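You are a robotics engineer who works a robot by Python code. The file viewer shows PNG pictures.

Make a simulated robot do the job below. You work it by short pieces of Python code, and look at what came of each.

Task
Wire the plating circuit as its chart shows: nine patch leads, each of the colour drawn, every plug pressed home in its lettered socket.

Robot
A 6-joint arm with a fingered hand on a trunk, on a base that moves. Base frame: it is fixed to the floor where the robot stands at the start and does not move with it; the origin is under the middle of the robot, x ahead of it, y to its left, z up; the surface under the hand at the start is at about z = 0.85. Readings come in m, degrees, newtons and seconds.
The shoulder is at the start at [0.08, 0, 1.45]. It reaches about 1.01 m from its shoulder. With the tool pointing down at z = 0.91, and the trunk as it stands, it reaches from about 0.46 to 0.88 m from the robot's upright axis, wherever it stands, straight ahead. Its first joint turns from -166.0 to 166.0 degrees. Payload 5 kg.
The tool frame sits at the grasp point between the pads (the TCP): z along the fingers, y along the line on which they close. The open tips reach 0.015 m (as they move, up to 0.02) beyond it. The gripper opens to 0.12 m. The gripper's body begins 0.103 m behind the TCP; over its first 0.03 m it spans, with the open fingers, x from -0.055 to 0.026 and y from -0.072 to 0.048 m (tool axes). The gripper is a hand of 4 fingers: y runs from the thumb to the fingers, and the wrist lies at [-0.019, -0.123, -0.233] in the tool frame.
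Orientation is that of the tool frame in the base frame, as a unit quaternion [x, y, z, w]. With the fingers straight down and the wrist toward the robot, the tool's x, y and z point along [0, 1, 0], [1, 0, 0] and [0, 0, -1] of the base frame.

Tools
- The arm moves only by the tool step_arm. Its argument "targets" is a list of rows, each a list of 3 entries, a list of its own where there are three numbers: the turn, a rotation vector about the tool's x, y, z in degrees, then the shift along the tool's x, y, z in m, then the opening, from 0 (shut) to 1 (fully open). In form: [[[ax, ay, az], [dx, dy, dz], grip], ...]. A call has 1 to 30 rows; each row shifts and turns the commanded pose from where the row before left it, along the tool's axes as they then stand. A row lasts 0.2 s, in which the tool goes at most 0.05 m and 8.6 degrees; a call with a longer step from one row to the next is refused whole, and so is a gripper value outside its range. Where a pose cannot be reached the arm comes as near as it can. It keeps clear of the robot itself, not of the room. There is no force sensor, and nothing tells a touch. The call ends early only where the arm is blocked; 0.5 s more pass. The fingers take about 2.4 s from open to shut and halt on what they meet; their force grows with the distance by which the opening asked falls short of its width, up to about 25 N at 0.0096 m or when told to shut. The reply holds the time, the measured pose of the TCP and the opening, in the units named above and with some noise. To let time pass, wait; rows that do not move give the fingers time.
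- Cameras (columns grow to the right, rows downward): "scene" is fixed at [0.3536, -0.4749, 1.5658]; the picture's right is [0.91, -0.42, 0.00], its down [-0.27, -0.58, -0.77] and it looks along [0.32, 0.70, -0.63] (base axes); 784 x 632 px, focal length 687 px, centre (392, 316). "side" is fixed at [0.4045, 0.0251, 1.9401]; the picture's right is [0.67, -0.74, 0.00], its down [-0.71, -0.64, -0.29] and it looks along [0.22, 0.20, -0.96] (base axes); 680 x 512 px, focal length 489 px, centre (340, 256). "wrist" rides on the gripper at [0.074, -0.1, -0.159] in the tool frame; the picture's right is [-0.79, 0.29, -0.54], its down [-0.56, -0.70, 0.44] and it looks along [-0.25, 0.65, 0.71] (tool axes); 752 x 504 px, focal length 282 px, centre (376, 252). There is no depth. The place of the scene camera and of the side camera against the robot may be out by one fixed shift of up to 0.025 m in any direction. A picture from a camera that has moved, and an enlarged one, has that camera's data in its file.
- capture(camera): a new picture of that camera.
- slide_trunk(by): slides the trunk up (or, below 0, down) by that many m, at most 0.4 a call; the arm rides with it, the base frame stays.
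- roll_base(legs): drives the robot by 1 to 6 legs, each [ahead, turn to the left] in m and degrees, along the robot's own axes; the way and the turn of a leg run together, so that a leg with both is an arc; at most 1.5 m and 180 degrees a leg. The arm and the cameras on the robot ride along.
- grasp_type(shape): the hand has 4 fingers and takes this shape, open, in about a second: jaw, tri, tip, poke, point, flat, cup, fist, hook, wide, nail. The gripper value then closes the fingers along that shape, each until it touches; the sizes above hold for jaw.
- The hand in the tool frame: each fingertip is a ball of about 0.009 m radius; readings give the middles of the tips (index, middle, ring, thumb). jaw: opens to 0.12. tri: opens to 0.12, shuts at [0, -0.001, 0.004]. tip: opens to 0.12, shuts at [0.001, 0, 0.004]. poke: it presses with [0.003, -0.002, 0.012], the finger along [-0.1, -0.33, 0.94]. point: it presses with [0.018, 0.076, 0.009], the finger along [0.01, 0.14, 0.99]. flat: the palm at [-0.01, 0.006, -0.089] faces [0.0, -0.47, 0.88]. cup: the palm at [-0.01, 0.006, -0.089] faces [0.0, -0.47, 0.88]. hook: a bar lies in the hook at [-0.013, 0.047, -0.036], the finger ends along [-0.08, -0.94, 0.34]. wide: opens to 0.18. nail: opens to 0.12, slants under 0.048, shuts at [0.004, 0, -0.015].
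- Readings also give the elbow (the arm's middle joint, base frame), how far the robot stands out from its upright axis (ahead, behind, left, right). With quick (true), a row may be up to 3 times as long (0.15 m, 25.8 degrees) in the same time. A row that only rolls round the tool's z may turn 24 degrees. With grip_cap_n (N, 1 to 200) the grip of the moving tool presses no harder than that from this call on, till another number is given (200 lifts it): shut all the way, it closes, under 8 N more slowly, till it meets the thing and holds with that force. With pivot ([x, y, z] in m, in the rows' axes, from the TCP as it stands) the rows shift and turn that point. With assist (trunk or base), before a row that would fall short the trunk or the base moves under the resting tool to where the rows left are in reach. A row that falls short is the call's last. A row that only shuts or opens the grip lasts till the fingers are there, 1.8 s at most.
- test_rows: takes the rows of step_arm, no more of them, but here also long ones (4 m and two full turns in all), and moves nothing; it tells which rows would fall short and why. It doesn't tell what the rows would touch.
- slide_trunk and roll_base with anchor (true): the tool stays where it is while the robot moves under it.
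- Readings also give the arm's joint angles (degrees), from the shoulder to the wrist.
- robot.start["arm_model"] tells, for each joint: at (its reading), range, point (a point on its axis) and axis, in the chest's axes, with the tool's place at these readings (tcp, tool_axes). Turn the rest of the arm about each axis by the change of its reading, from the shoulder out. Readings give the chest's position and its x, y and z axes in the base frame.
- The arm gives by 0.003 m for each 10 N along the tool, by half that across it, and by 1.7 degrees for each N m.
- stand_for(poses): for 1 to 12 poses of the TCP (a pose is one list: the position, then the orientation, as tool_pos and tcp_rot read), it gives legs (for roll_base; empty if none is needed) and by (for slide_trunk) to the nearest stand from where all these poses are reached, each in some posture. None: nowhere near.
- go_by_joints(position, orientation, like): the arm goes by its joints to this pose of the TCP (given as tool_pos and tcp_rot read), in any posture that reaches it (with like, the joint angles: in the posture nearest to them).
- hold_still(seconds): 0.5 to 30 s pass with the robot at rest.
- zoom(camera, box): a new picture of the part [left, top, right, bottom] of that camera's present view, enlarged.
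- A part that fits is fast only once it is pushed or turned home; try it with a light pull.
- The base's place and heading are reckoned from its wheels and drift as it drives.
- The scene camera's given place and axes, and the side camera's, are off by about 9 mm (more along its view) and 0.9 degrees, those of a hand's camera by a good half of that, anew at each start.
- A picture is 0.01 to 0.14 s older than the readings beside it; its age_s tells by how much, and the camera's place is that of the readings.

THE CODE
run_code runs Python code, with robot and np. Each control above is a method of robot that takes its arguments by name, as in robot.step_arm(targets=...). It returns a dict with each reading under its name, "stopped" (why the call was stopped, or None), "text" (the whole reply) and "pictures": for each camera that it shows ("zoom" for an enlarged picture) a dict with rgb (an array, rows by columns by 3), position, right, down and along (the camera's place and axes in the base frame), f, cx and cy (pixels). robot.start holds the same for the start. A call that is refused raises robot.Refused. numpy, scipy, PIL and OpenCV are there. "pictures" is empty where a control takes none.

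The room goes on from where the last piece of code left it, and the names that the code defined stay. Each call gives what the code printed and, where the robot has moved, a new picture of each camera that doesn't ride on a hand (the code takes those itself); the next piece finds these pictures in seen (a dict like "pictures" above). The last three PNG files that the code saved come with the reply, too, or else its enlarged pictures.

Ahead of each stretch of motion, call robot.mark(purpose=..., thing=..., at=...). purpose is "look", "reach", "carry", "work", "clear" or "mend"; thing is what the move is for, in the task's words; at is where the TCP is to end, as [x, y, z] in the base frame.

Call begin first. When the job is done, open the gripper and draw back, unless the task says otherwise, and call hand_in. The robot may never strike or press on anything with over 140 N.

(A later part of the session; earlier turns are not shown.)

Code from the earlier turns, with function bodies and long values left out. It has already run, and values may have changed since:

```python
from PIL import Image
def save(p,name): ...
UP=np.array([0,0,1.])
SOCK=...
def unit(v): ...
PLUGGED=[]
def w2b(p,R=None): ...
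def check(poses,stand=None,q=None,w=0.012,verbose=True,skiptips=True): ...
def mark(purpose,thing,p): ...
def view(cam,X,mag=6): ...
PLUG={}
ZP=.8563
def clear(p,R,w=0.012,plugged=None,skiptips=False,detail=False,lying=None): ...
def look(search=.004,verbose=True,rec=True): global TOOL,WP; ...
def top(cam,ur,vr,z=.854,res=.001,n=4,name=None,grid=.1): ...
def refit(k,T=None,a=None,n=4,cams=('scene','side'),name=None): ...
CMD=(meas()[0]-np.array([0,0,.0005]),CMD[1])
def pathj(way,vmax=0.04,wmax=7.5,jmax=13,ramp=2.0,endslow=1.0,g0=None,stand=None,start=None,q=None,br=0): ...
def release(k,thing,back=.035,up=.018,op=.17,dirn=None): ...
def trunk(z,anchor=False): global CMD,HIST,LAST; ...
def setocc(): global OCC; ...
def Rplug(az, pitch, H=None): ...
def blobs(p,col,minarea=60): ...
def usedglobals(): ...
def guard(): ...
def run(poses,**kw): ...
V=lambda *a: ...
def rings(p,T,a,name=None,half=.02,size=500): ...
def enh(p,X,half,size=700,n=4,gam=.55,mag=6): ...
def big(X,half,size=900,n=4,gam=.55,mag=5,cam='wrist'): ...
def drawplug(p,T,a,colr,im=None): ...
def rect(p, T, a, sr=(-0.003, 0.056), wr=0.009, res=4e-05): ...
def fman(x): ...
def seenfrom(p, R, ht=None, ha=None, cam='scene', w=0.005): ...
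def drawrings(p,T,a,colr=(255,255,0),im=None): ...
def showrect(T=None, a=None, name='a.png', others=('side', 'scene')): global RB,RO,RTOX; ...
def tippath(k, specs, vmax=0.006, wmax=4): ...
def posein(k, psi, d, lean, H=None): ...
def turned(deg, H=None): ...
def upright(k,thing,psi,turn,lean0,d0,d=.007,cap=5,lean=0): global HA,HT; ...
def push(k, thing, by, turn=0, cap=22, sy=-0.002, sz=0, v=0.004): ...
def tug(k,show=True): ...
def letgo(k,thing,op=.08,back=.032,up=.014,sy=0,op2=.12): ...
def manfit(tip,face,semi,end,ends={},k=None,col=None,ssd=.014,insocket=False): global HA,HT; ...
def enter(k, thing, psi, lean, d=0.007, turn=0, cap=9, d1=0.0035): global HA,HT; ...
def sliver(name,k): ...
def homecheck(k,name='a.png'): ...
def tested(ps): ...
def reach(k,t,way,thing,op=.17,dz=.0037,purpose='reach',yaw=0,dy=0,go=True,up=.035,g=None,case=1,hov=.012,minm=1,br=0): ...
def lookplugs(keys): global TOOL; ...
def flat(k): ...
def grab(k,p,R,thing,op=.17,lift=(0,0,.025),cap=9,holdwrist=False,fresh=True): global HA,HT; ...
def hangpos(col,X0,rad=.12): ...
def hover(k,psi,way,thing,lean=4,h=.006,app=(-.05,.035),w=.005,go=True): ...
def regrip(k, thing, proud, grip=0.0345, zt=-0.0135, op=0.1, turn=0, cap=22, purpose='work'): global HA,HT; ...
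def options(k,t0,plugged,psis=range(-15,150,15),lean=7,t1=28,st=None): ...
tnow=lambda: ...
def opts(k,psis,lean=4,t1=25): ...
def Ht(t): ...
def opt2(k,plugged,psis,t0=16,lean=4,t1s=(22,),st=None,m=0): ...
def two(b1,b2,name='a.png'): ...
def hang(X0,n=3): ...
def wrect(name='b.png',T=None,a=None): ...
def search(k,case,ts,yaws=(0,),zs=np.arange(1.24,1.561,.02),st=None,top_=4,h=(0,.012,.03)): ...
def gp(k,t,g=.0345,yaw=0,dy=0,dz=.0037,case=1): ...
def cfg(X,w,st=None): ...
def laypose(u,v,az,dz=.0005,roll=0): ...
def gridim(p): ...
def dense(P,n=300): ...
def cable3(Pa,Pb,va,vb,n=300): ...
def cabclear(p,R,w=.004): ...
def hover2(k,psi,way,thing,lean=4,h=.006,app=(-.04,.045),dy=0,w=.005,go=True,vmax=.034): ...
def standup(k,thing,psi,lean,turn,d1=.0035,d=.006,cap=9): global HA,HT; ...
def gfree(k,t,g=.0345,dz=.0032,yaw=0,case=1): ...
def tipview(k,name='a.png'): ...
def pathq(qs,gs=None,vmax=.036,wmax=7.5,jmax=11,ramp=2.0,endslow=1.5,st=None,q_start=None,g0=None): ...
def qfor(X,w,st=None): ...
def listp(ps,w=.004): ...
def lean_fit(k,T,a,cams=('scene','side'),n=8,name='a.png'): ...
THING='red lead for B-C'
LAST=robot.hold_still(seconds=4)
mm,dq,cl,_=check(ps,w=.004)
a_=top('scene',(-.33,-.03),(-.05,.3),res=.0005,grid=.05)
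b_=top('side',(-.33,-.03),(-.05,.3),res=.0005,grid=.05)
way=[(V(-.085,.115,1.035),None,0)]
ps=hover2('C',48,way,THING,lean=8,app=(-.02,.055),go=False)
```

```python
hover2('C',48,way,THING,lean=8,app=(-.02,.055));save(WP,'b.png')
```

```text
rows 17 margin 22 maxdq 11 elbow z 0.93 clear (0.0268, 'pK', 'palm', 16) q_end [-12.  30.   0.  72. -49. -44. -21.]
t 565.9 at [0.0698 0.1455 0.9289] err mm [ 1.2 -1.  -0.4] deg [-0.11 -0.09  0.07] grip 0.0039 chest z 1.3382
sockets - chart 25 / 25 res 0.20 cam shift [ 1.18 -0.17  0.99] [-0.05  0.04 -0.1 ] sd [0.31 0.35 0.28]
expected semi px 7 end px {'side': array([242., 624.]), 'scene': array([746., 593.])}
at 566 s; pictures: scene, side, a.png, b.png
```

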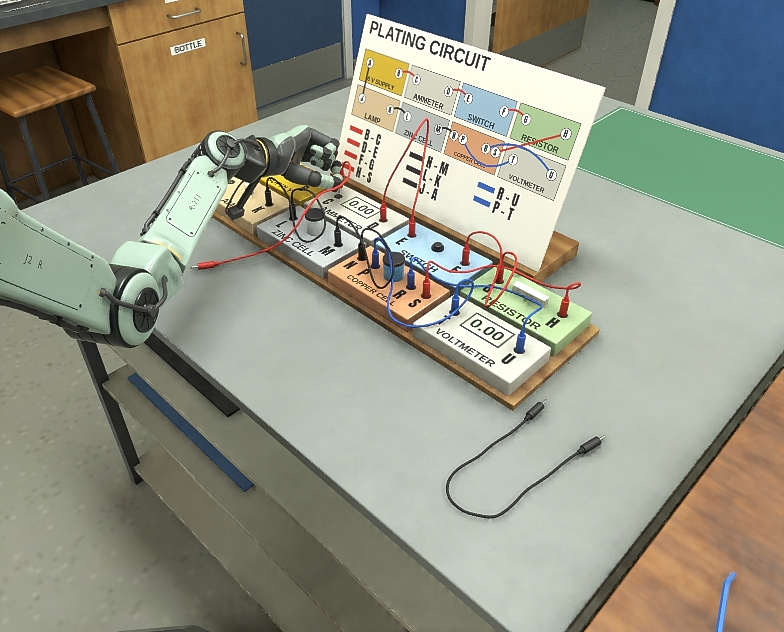

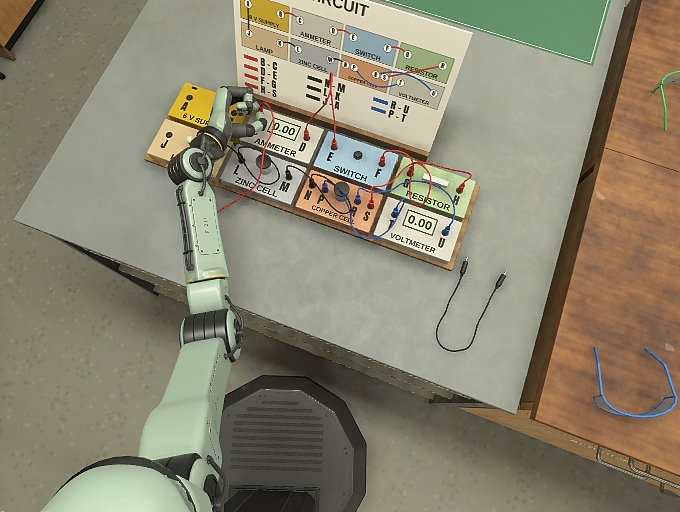

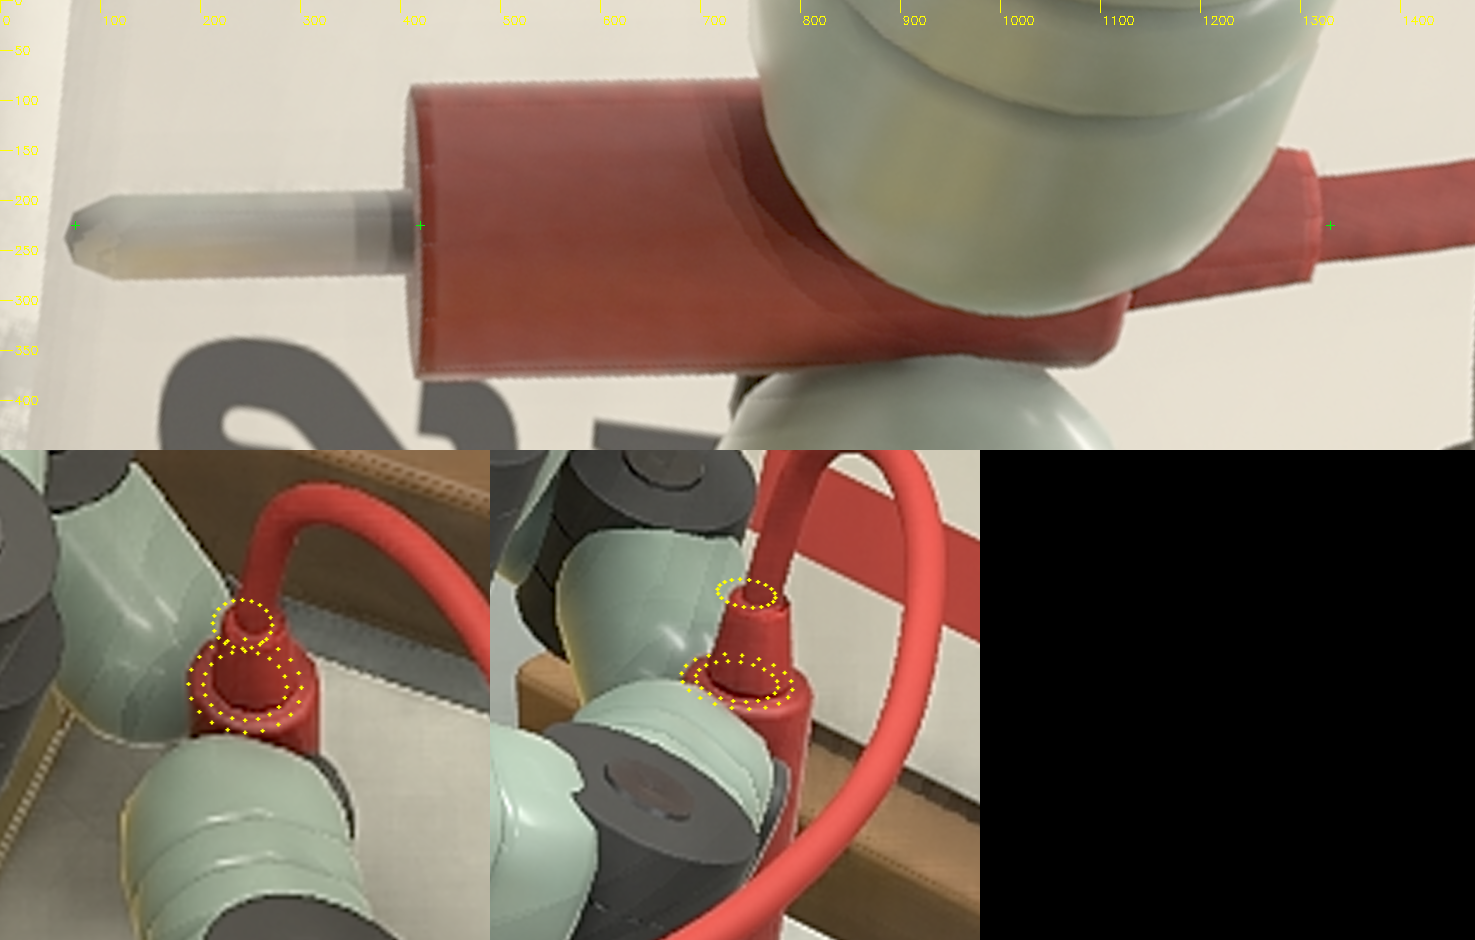

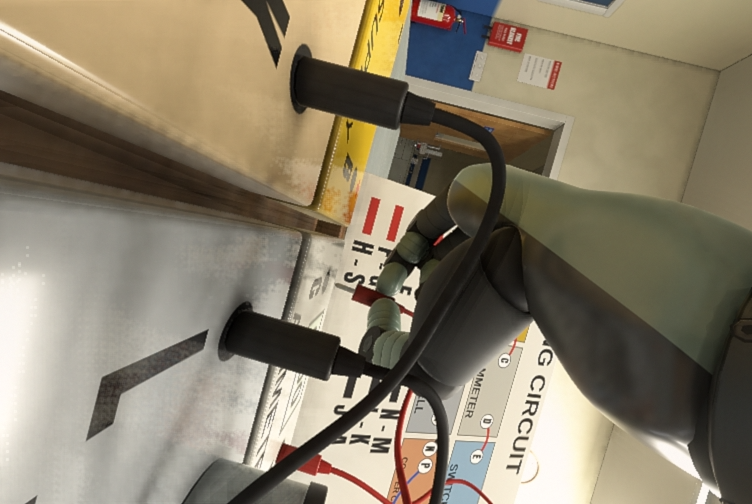

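```python
manfit((66,238),(414,232),8,(1316,215),{'side':(251,624),'scene':(758,600)},k='C',col='R')
OCC=None;tipview('C')
```

```text
res max 1.6 [15, 28] in hand [ 0.0364 -0.0047 -0.0003] [ 0.9584 -0.0614  0.2786] t=16.2 tips [13.6 13.3] sd [0.4 0.1 0.1] ('rel', array([1.74, 0.06, 6.12]), 'lean', array([-6.5,  6.5]))
at 566 s; pictures: a.png
```

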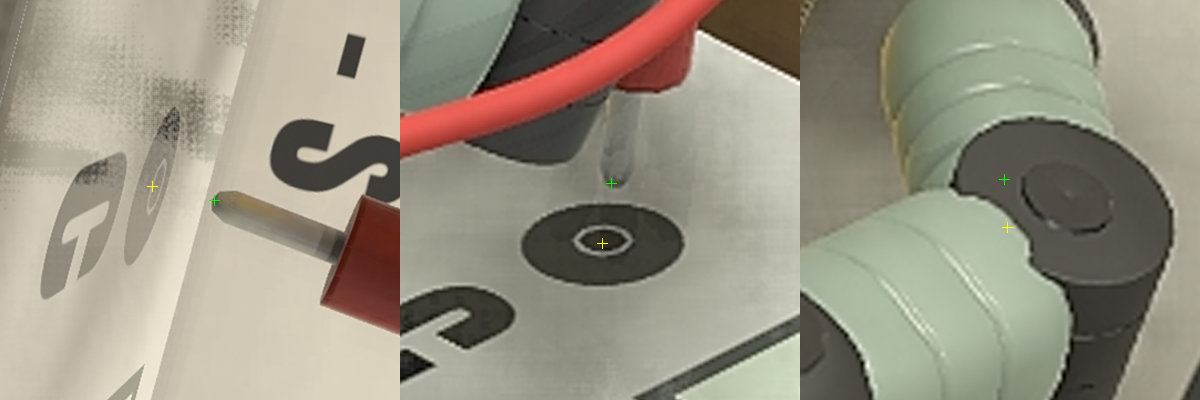

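```python
enter('C',THING,48,8,d=.006,turn=10.5,d1=.0035)
```

```text
rows 7 margin 55 maxdq 2 elbow z 1.00 clear (0.0138, 'pK', 'palm', 4) q_end [-12.  30.   0.  71. -47. -44. -21.]
t 567.6 at [0.0635 0.1494 0.917 ] err mm [ 0.  -0.7  0.1] deg [-0.09  0.02 -0.28] grip 0.0042 chest z 1.3382
give mm 0.0 [0.0056, 0.0099, -0.0141] [0.0026, -0.0137, -0.0174]
sockets - chart 31 / 31 res 0.19 cam shift [ 1.37  0.97 -0.02] [-0.03 -0.1  -0.11] sd [0.28 0.37 0.34]
rel if unslipped [-0.72 -0.09 -5.63] [0.1 0. ]
expected semi px -20 end px {'side': array([227., 631.]), 'scene': array([730., 593.])}
at 568 s; pictures: scene, side, a.png
```

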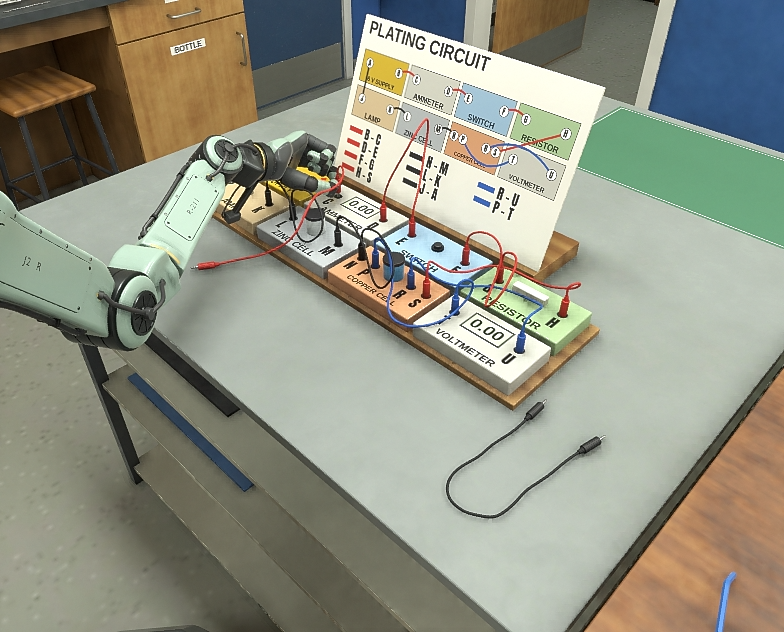

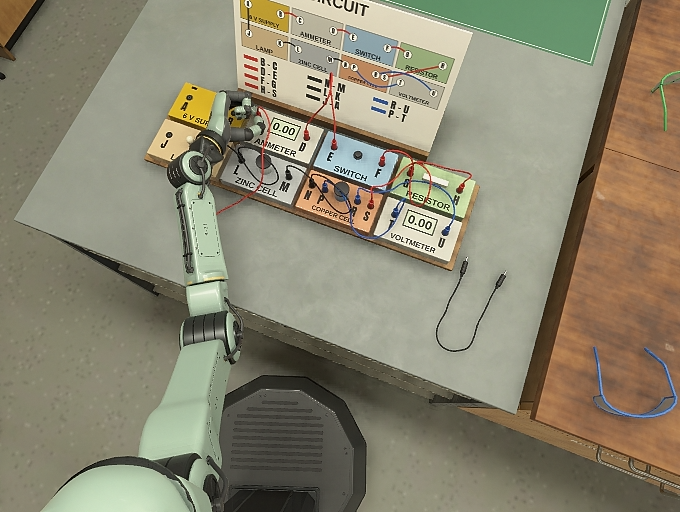

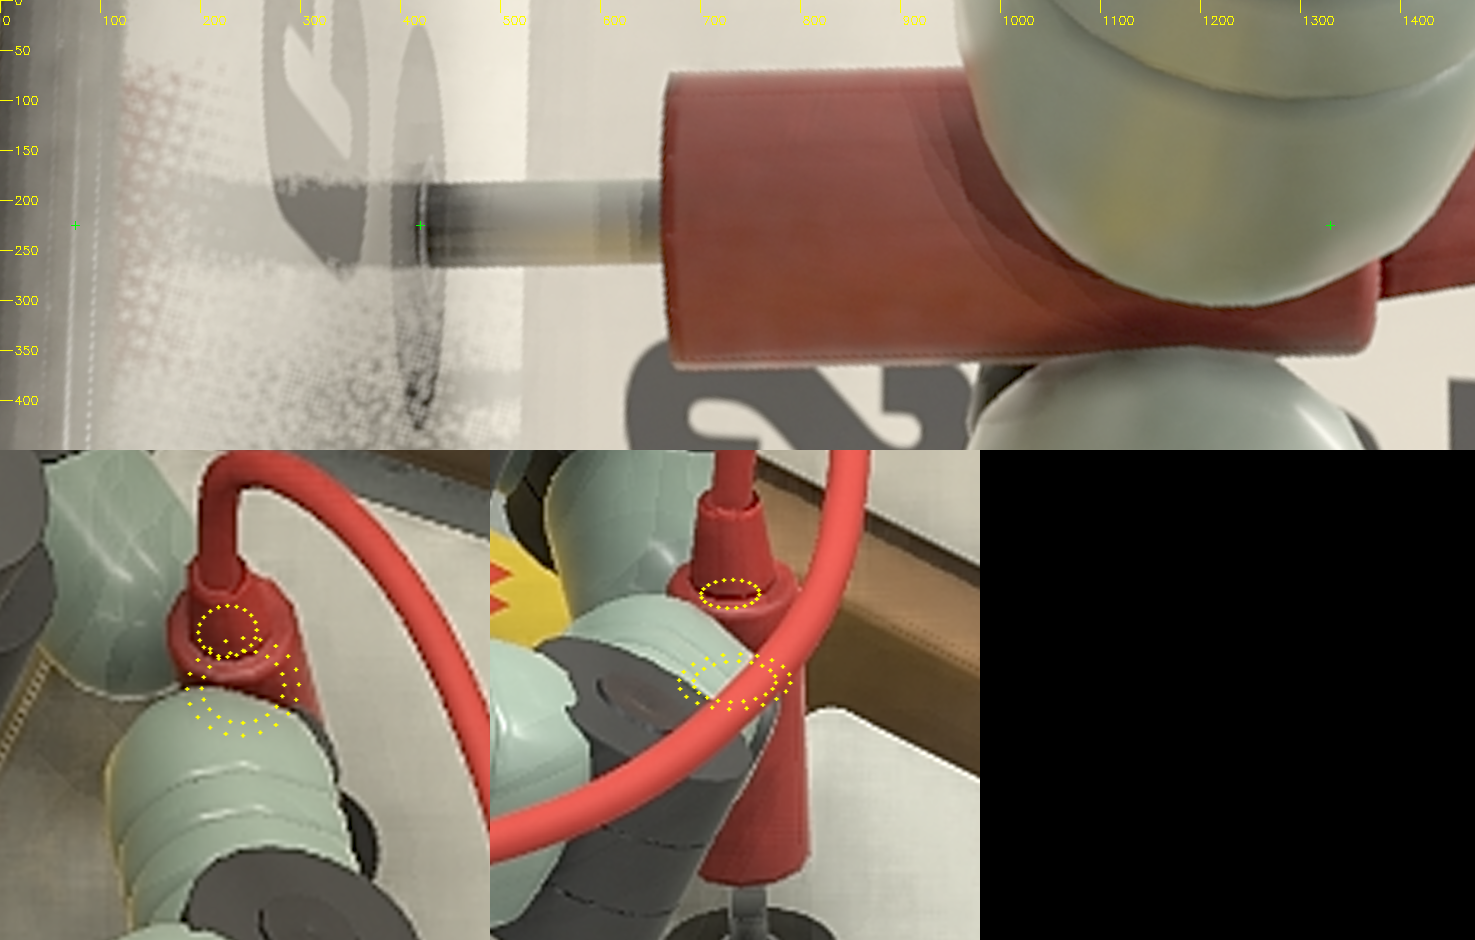

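```python
push('C',THING,.016,turn=2,sy=-.001,sz=-.0005)
look();showrect(SOCK['C']-UP*.0138,-UP)
```

```text
rows 7 margin 55 maxdq 0 elbow z 1.00 clear (0.0048, 'mod', 'thumb', 6) q_end [-12.  30.   0.  70. -46. -43. -20.]
cam []
t 569.4 at [0.0634 0.1508 0.9044] err mm [1.1 1.1 3.9] deg [-0.23 -0.29  0.3 ] grip 0.0017 chest z 1.3388
give mm 3.8 [0.0061, 0.0102, -0.0132] [0.0014, -0.0133, -0.0167]
sockets - chart 28 / 28 res 0.17 cam shift [1.25 1.02 1.7 ] [-0.02 -0.03 -0.06] sd [0.32 0.37 0.33]
expected semi px -15 end px {'side': array([227., 631.]), 'scene': array([730., 593.])}
at 569 s; pictures: scene, side, a.png
```

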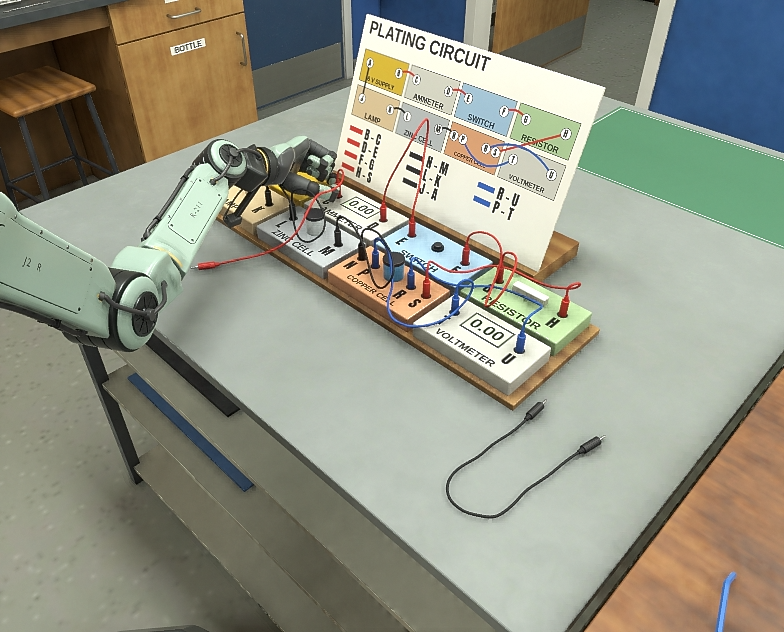

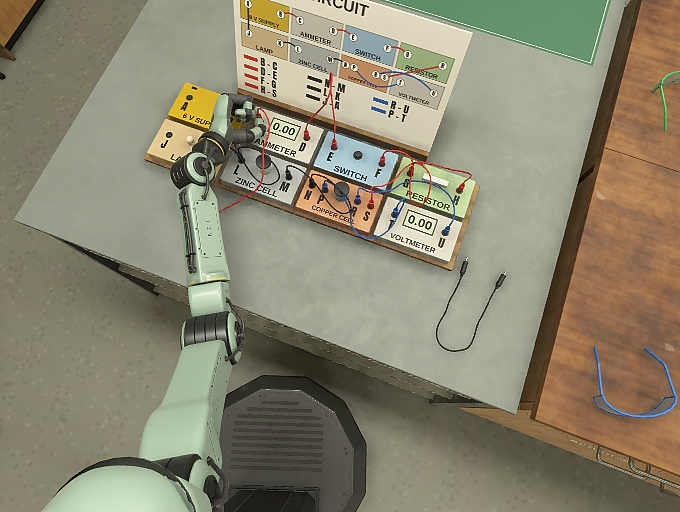

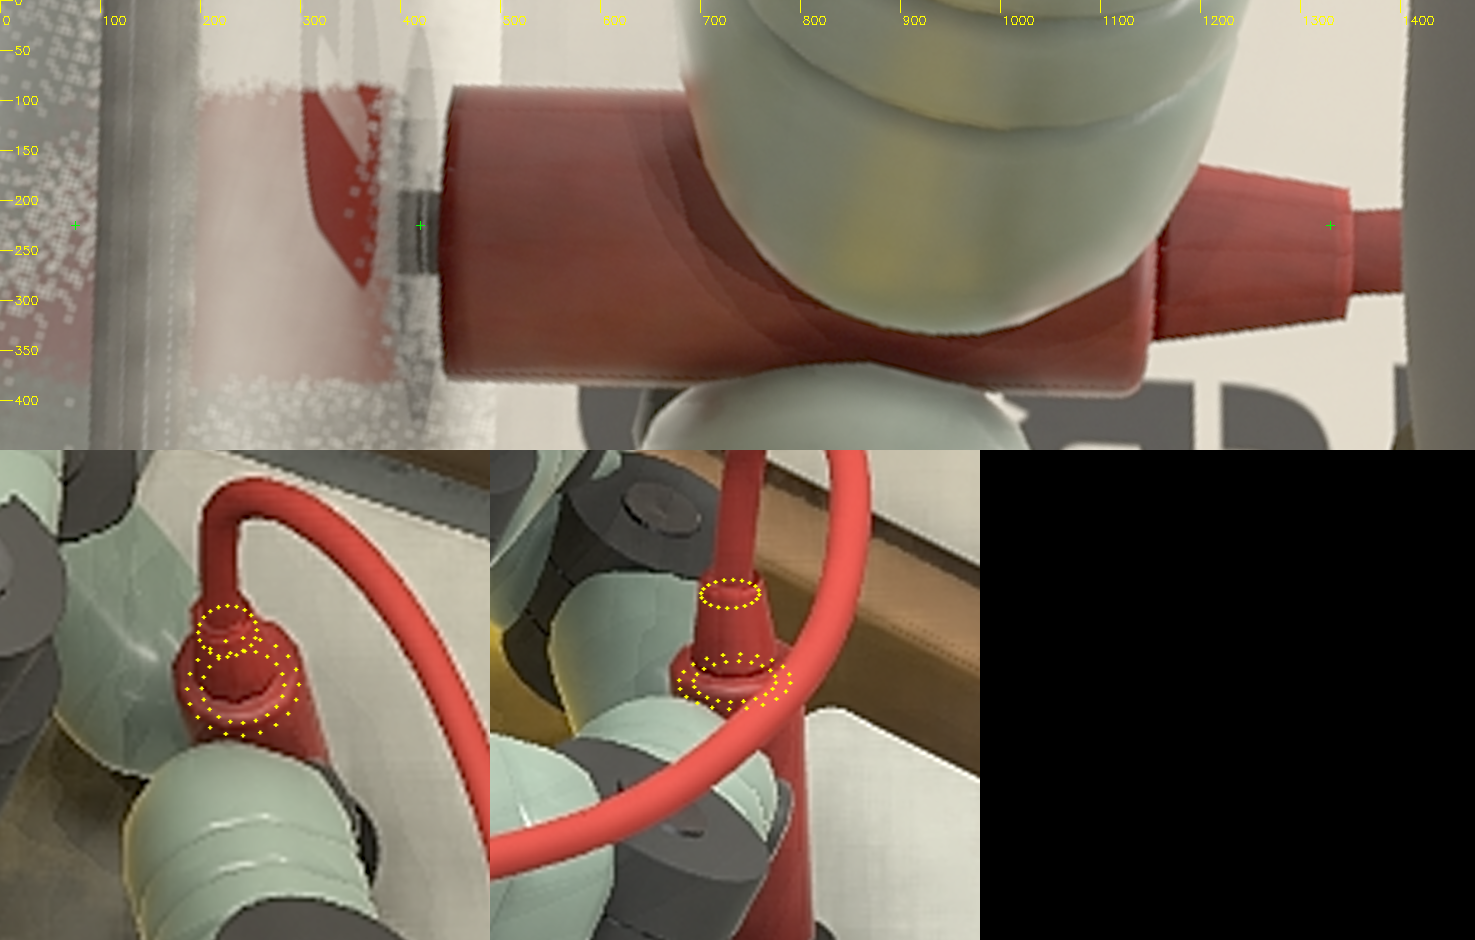

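```python
push('C',THING,.0035,turn=.5,sy=-.002,sz=0)
look();wrect('a.png',SOCK['C']-UP*.0138,-UP)
```

```text
rows 3 margin 55 maxdq 0 elbow z 1.00 clear (0.0014, 'mod', 'thumb', 2) q_end [-12.  29.   0.  70. -45. -43. -20.]
cam []
t 570.3 at [0.0618 0.1507 0.9047] err mm [0.8 2.4 7.8] deg [-0.12 -0.39 -0.13] grip 0.0003 chest z 1.3389
give mm 3.9 [0.0061, 0.0102, -0.0132] [0.0014, -0.0133, -0.0167]
sockets - chart 30 / 30 res 0.18 cam shift [0.82 0.39 1.12] [-0.11 -0.02 -0.03] sd [0.31 0.36 0.31]
expected semi px -15 end px {}
at 570 s; pictures: scene, side, a.png
```

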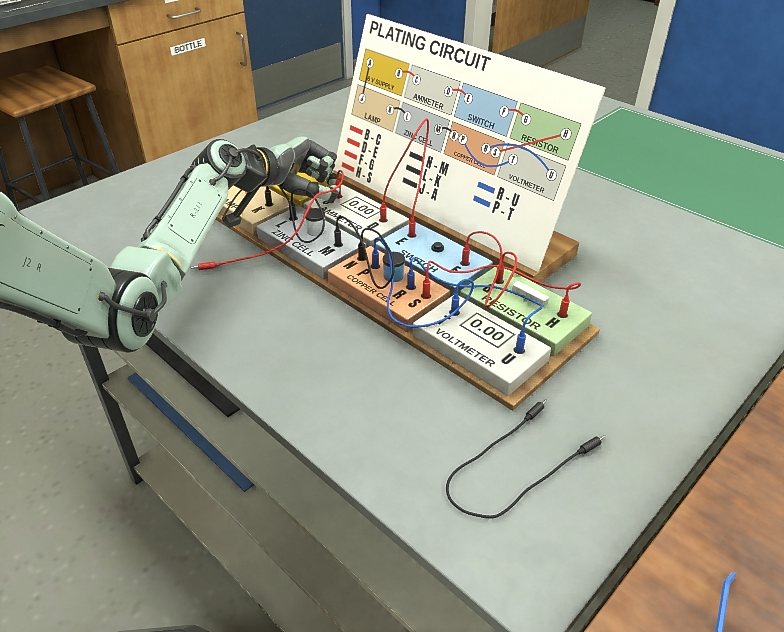

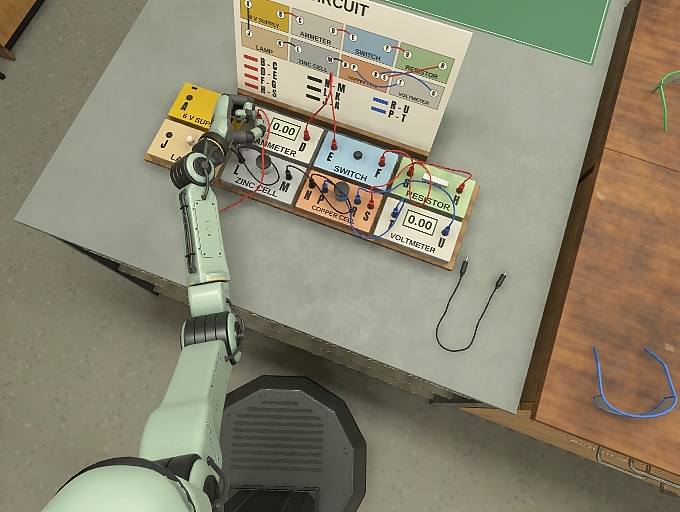

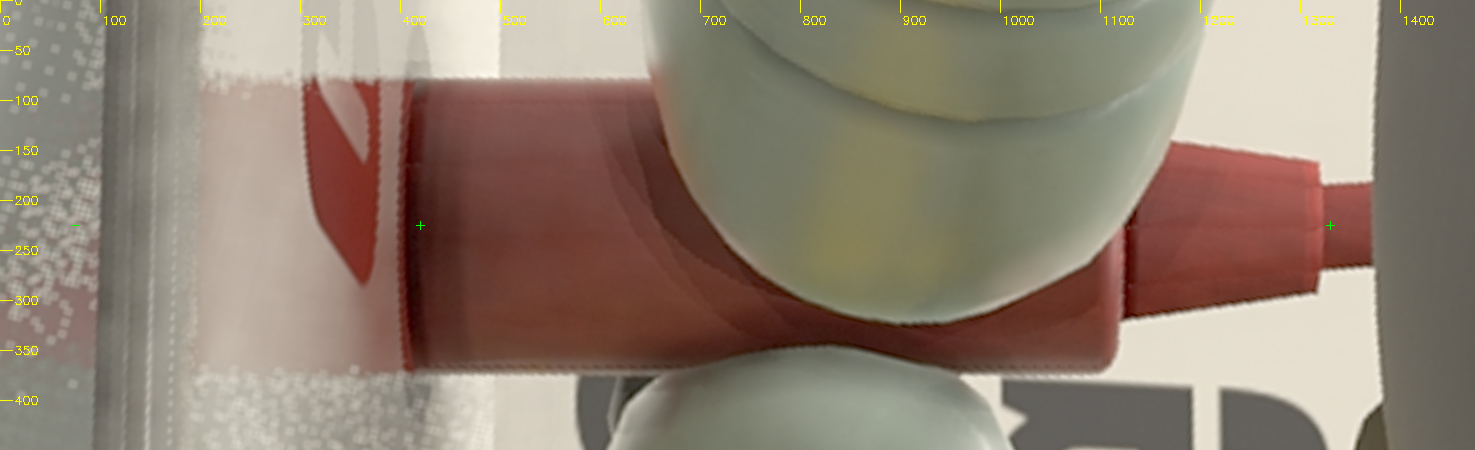

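```python
tug('C',show=False);homecheck('C')
OCC=None;top('scene',(-.33,-.03),(0,.35),res=.0005,grid=.05,name='b.png');save(view('scene',V(-.06,.14,.92),4),'c.png')
```

```text
t 571.4 at [0.0616 0.1507 0.9051] err mm [ 0.7  2.4 -0.4] deg [ 0.05 -0.12 -0.11] grip 0.0 chest z 1.339
hand rose mm 0.4 [0.0061, 0.0102, -0.0132] [0.0014, -0.0133, -0.0167]
sockets - chart 29 / 29 res 0.17 cam shift [0.87 1.58 0.92] [-0.12 -0.01 -0.01] sd [0.32 0.36 0.31]
expected semi px -16 end px {}
at 571 s; pictures: scene, side, a.png, b.png, c.png
```

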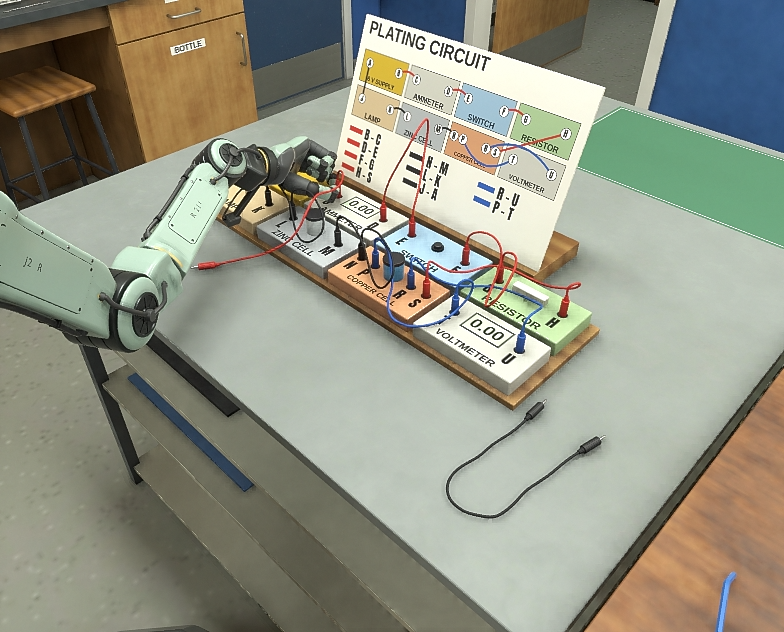

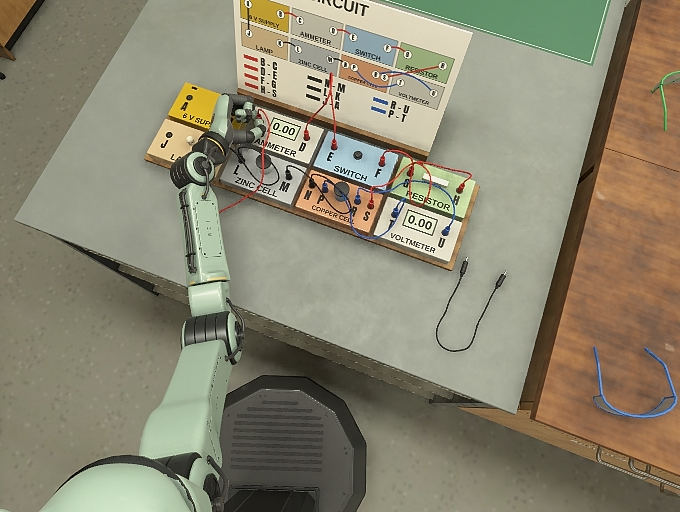

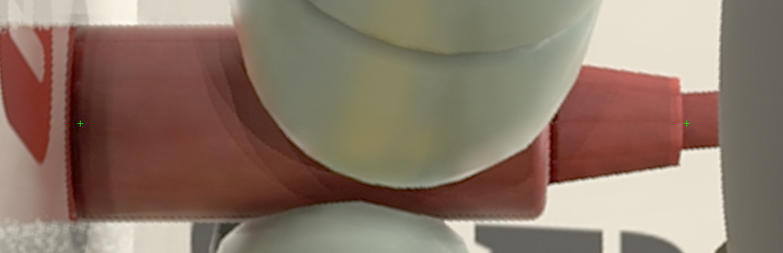

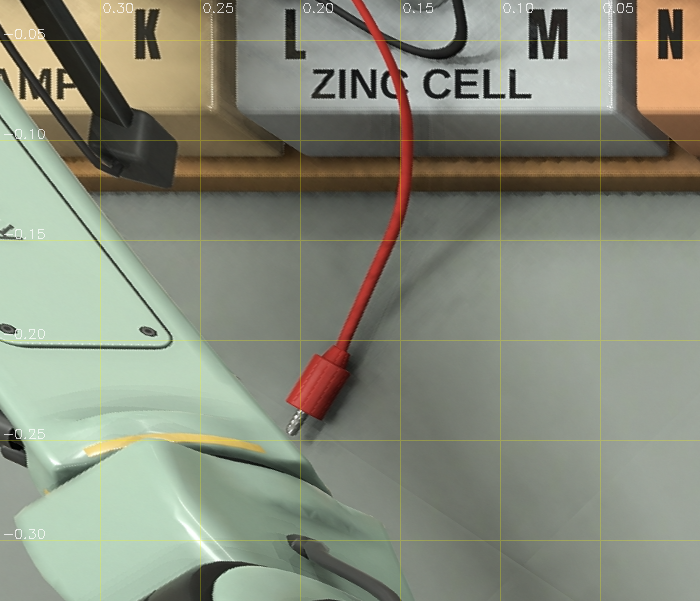

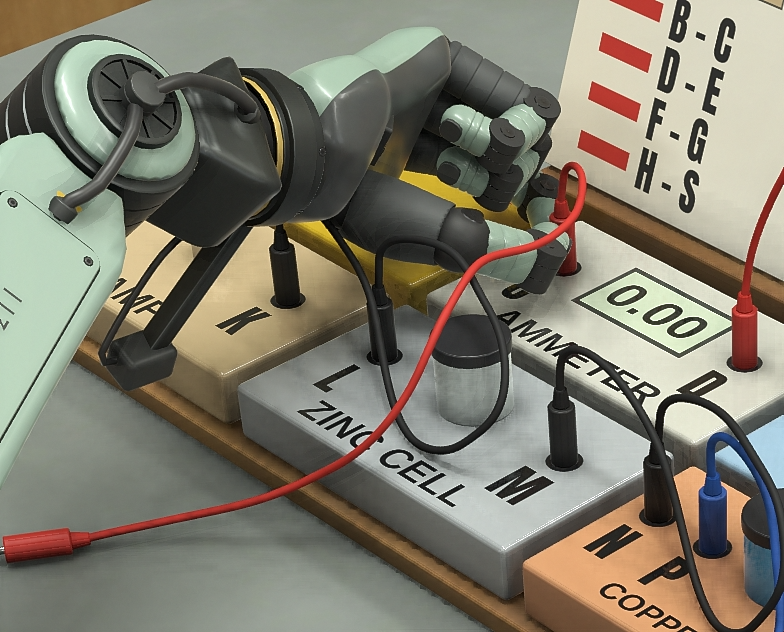

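```python
cp,cR=w2b(*CMD);y=unit(np.r_[cR[:2,1],0]);hd=-np.cross(-UP,y)
print([clear(cp+hd*b_+UP*u_,cR,.012,detail=True)[:2] for b_,u_ in((.017,.0104),(.034,.026))])
letgo('C',THING,op=.09,back=.034,up=.026,op2=.12);PLUGGED.append('C')
setocc();refit('R1a',V(-.247,.204,ZP),unit(V(-.83,.55,0)),name='a.png',n=8)
OCC=None;save(view('scene',V(-.06,.14,.92),4),'c.png')
```

```text
[[(0.012, 'pL', 'thumb'), (0.0147, 'pK', 'palm')], [(0.016, 'pL', 'thumb'), (0.0296, 'pK', 'palm')]]
rows 5 margin 58 maxdq 2 elbow z 1.00 clear (0.0111, 'pL', 'thumb', 2) q_end [-15.  28.   0.  78. -44. -50. -23.]
t 573.8 at [0.0344 0.1713 0.9318] err mm [-1.3  0.2  0.3] deg [-0.22 -0.25 -0.07] grip 0.0143 chest z 1.3388
R1a energy [np.float64(56.4), np.float64(56.4), np.float64(56.4), np.float64(56.4), np.float64(56.3)] tip spread mm [0.   0.01 0.  ]
plug tip [-0.2481  0.2028  0.8557] axis [-0.8341  0.551  -0.0245] inl [57, 13] sd mm [0.08 0.13 0.11]
at 574 s; pictures: scene, side, a.png, c.png
```

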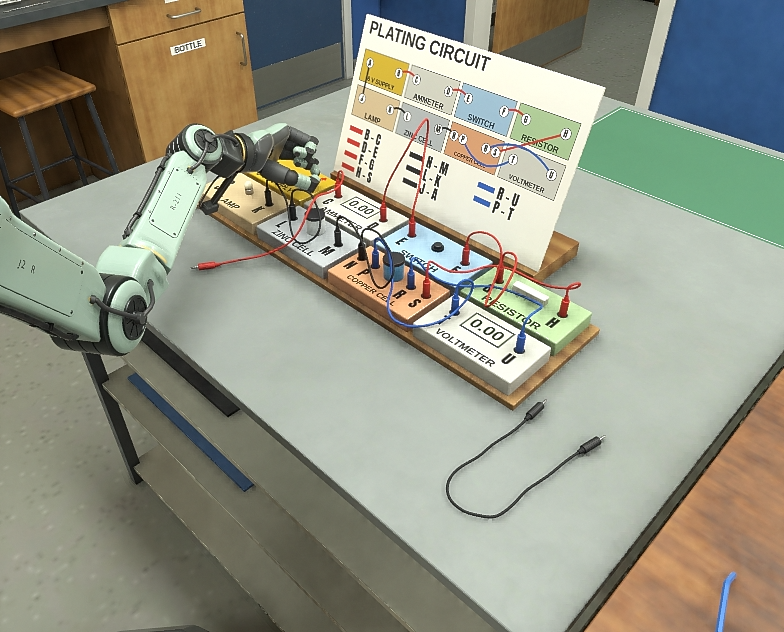

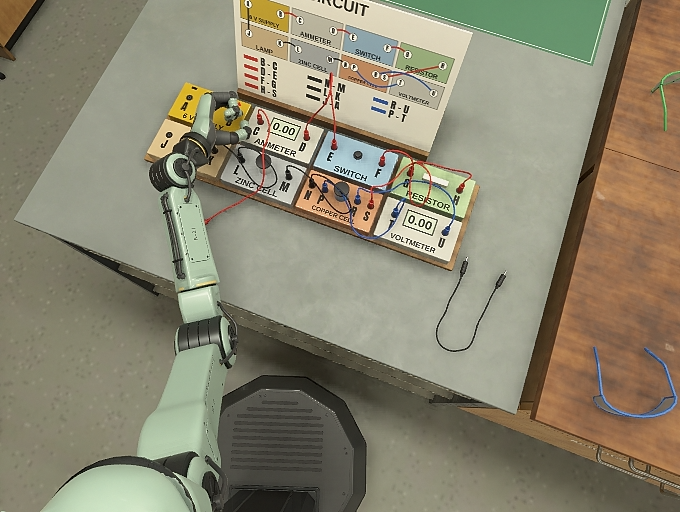

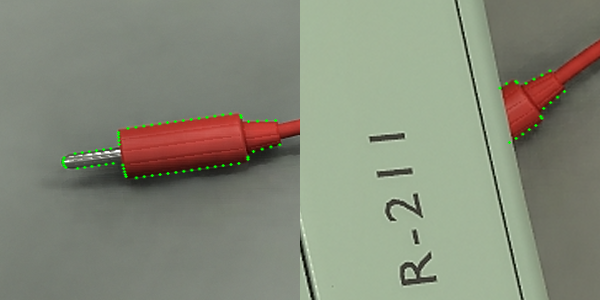

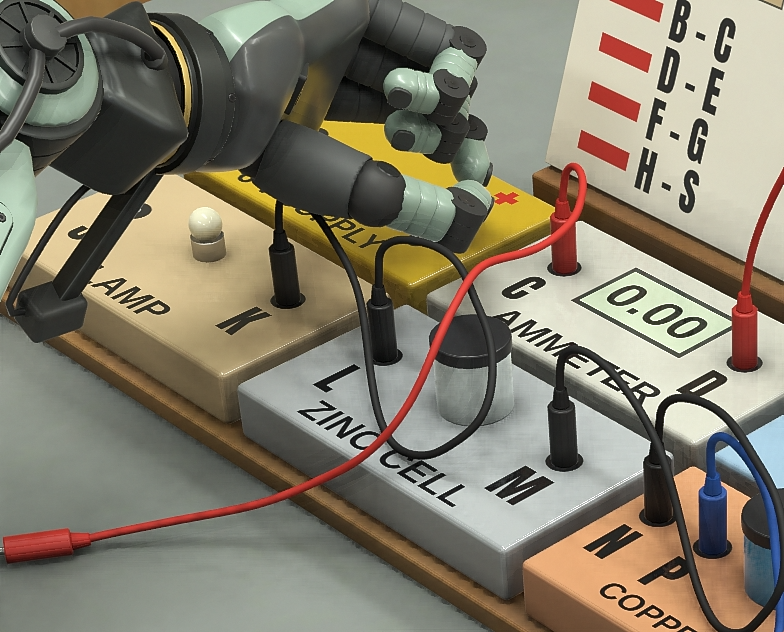

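```python
way=[(V(.012,.18,.99),None,.15),(V(-.14,.185,.985),None,.17)]
p,R,ps=reach('R1a',19,way,THING,g=.0345,op=.17,go=False,up=.04,hov=.015);listp(ps,.02)
p,R,ps=reach('R1a',19,way,THING,g=.0345,op=.17,go=True,up=.04,hov=.015,minm=4)
look();setocc();refit('R1a',cams=('wrist','scene','side'),name='a.png',n=6)
```

```text
rows 16 margin 19 maxdq 8 elbow z 0.95 clear (0.0193, 'table', 'thumb', 15) q_end [  2.  17.   0.  99.  36. -93. -23.]
grasp clear [(0.0043, 'table', 'thumb'), (0.0314, 'board', 'ring'), (0.0339, 'mod', 'palm')] marg 24
0 [0.035 0.172 0.94 ] [-15  28   0  79 -43 -50 -23] az 117 el -86 (0.0219, 'pL', 'thumb')
1 [0.03  0.175 0.963] [-14  28   0  84 -38 -53 -23] az 102 el -81 (0.037, 'pL', 'thumb')
2 [0.019 0.179 0.987] [-14  28   0  90 -32 -56 -23] az 101 el -74 (0.0504, 'pL', 'thumb')
3 [0.002 0.181 0.99 ] [-13  27   0  95 -25 -60 -23] az 107 el -67 (0.0503, 'pL', 'thumb')
4 [-0.027  0.182  0.989] [-12  24   0 101 -18 -65 -22] az 112 el -60 (0.0514, 'pL', 'thumb')
5 [-0.063  0.184  0.989] [-11  21   0 108 -11 -69 -22] az 116 el -54 (0.0611, 'pL', 'thumb')
6 [-0.101  0.184  0.987] [-10  18   0 115  -3 -73 -22] az 121 el -47 (0.0775, 'pK', 'index')
7 [-0.135  0.185  0.985] [ -8  16   0 119   4 -78 -22] az 126 el -41 (0.0951, 'pK', 'index')
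8 [-0.158  0.185  0.978] [ -6  15   0 120  12 -82 -22] az 132 el -36 (0.1059, 'pK', 'index')
9 [-0.176  0.185  0.963] [ -4  15   0 119  19 -86 -21] az 137 el -30 (0.103, 'pL', 'ring')
10 [-0.192  0.185  0.946] [ -2  15   0 116  24 -90 -21] az 141 el -24 (0.0965, 'mod', 'ring')
11 [-0.204  0.185  0.927] [  0  16   0 112  29 -93 -21] az 145 el -19 (0.0787, 'mod', 'ring')
12 [-0.215  0.185  0.906] [  1  17   0 107  34 -95 -21] az 148 el -13 (0.0614, 'table', 'thumb')
13 [-0.22   0.185  0.885] [  2  18   0 102  36 -96 -21] az 150 el -8 (0.0408, 'table', 'thumb')
14 [-0.22   0.185  0.866] [  2  17   0  99  36 -95 -22] az 150 el -7 (0.022, 'table', 'thumb')
15 [-0.22   0.185  0.859] [  2  17   0  99  36 -93 -23] az 150 el -8 (0.015, 'table', 'thumb')
rows 16 margin 19 maxdq 8 elbow z 0.95 clear (0.0193, 'table', 'thumb', 15) q_end [  2.  17.   0.  99.  36. -93. -23.]
grasp clear [(0.0043, 'table', 'thumb'), (0.0314, 'board', 'ring'), (0.0339, 'mod', 'palm')] marg 24
t 577.2 at [-0.2203  0.1854  0.8589] err mm [-0.4  0.   0.1] deg [-0.13  0.21  0.  ] grip 0.0203 chest z 1.3388
sockets AJ chart 0 / 0 res 0.02 cam shift [-0.81  0.67  0.7 ] [ 0.09  0.11 -0.02] sd [0.25 3.16 2.7 ]
R1a energy [np.float64(59.0), np.float64(58.7), np.float64(58.6), np.float64(58.4), np.float64(58.3)] tip spread mm [0.01 0.   0.02]
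plug tip [-0.2489  0.2018  0.8565] axis [-0.856   0.5168  0.0142] inl [52, 0, 25] sd mm [0.08 0.12 0.25]
at 577 s; pictures: scene, side, a.png
```

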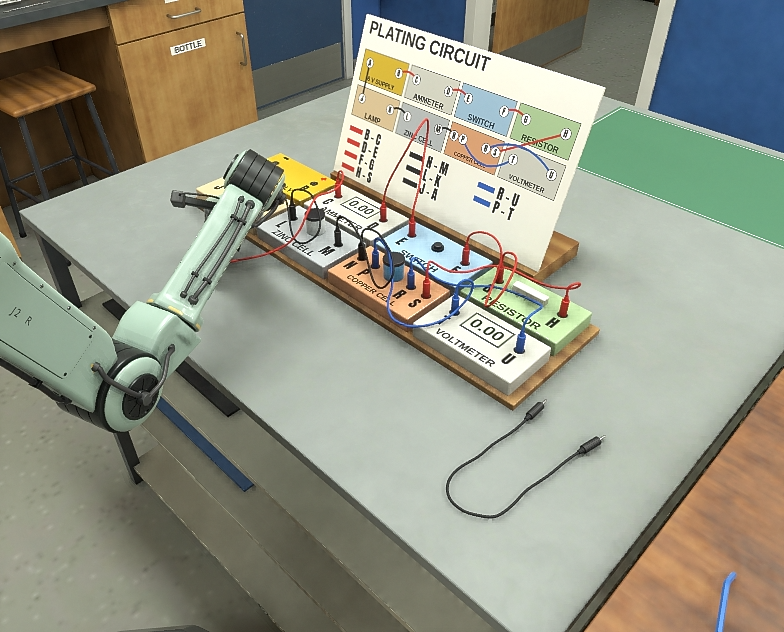

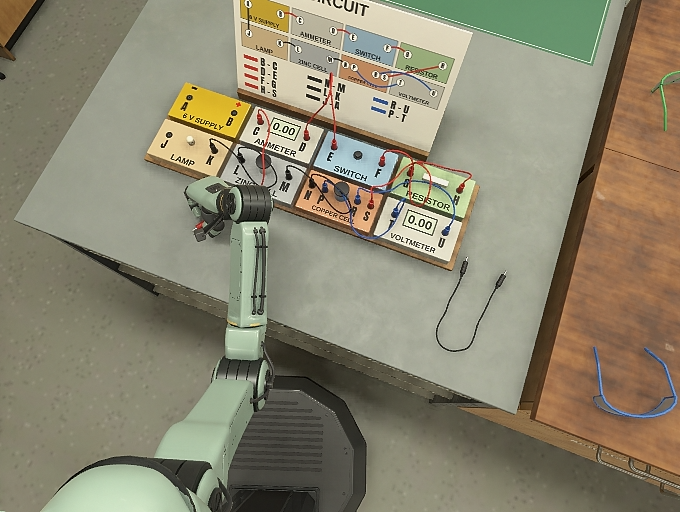

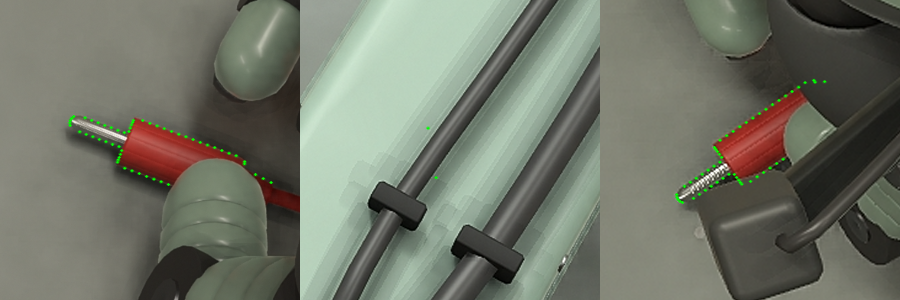

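```python
p,R=gp('R1a',19,.0345,0,0,dz=.0032)
mark('reach',THING,p)
grab('R1a',p,R,THING,op=.17,lift=(.005,-.002,.028),fresh=False)
```

```text
corr mm [-0.7 -0.2 -0.3]
t 579.8 at [-0.2207  0.1858  0.8446] err mm [-0.   0.5  1.6] deg [-0.22  0.15 -0.27] grip 0.0058 chest z 1.3388
[0.0059, 0.0113, -0.015] [0.003, -0.0151, -0.0173] tips z [0.8607 0.862 ]
t 581.3 at [-0.2149  0.1841  0.872 ] err mm [0.7 0.8 1. ] deg [-0.37  0.1  -0.25] grip 0.0047 chest z 1.3388
[0.0055, 0.0097, -0.0146] [0.0026, -0.0144, -0.0176]
sockets AJ chart 0 / 0 res 0.00 cam shift [-0.57  0.74  0.71] [ 0.1  -0.06  0.1 ] sd [0.25 3.17 2.77]
expected semi px 2 end px {'side': array([340., 631.]), 'scene': array([851., 680.])}
at 581 s; pictures: scene, side, a.png
```

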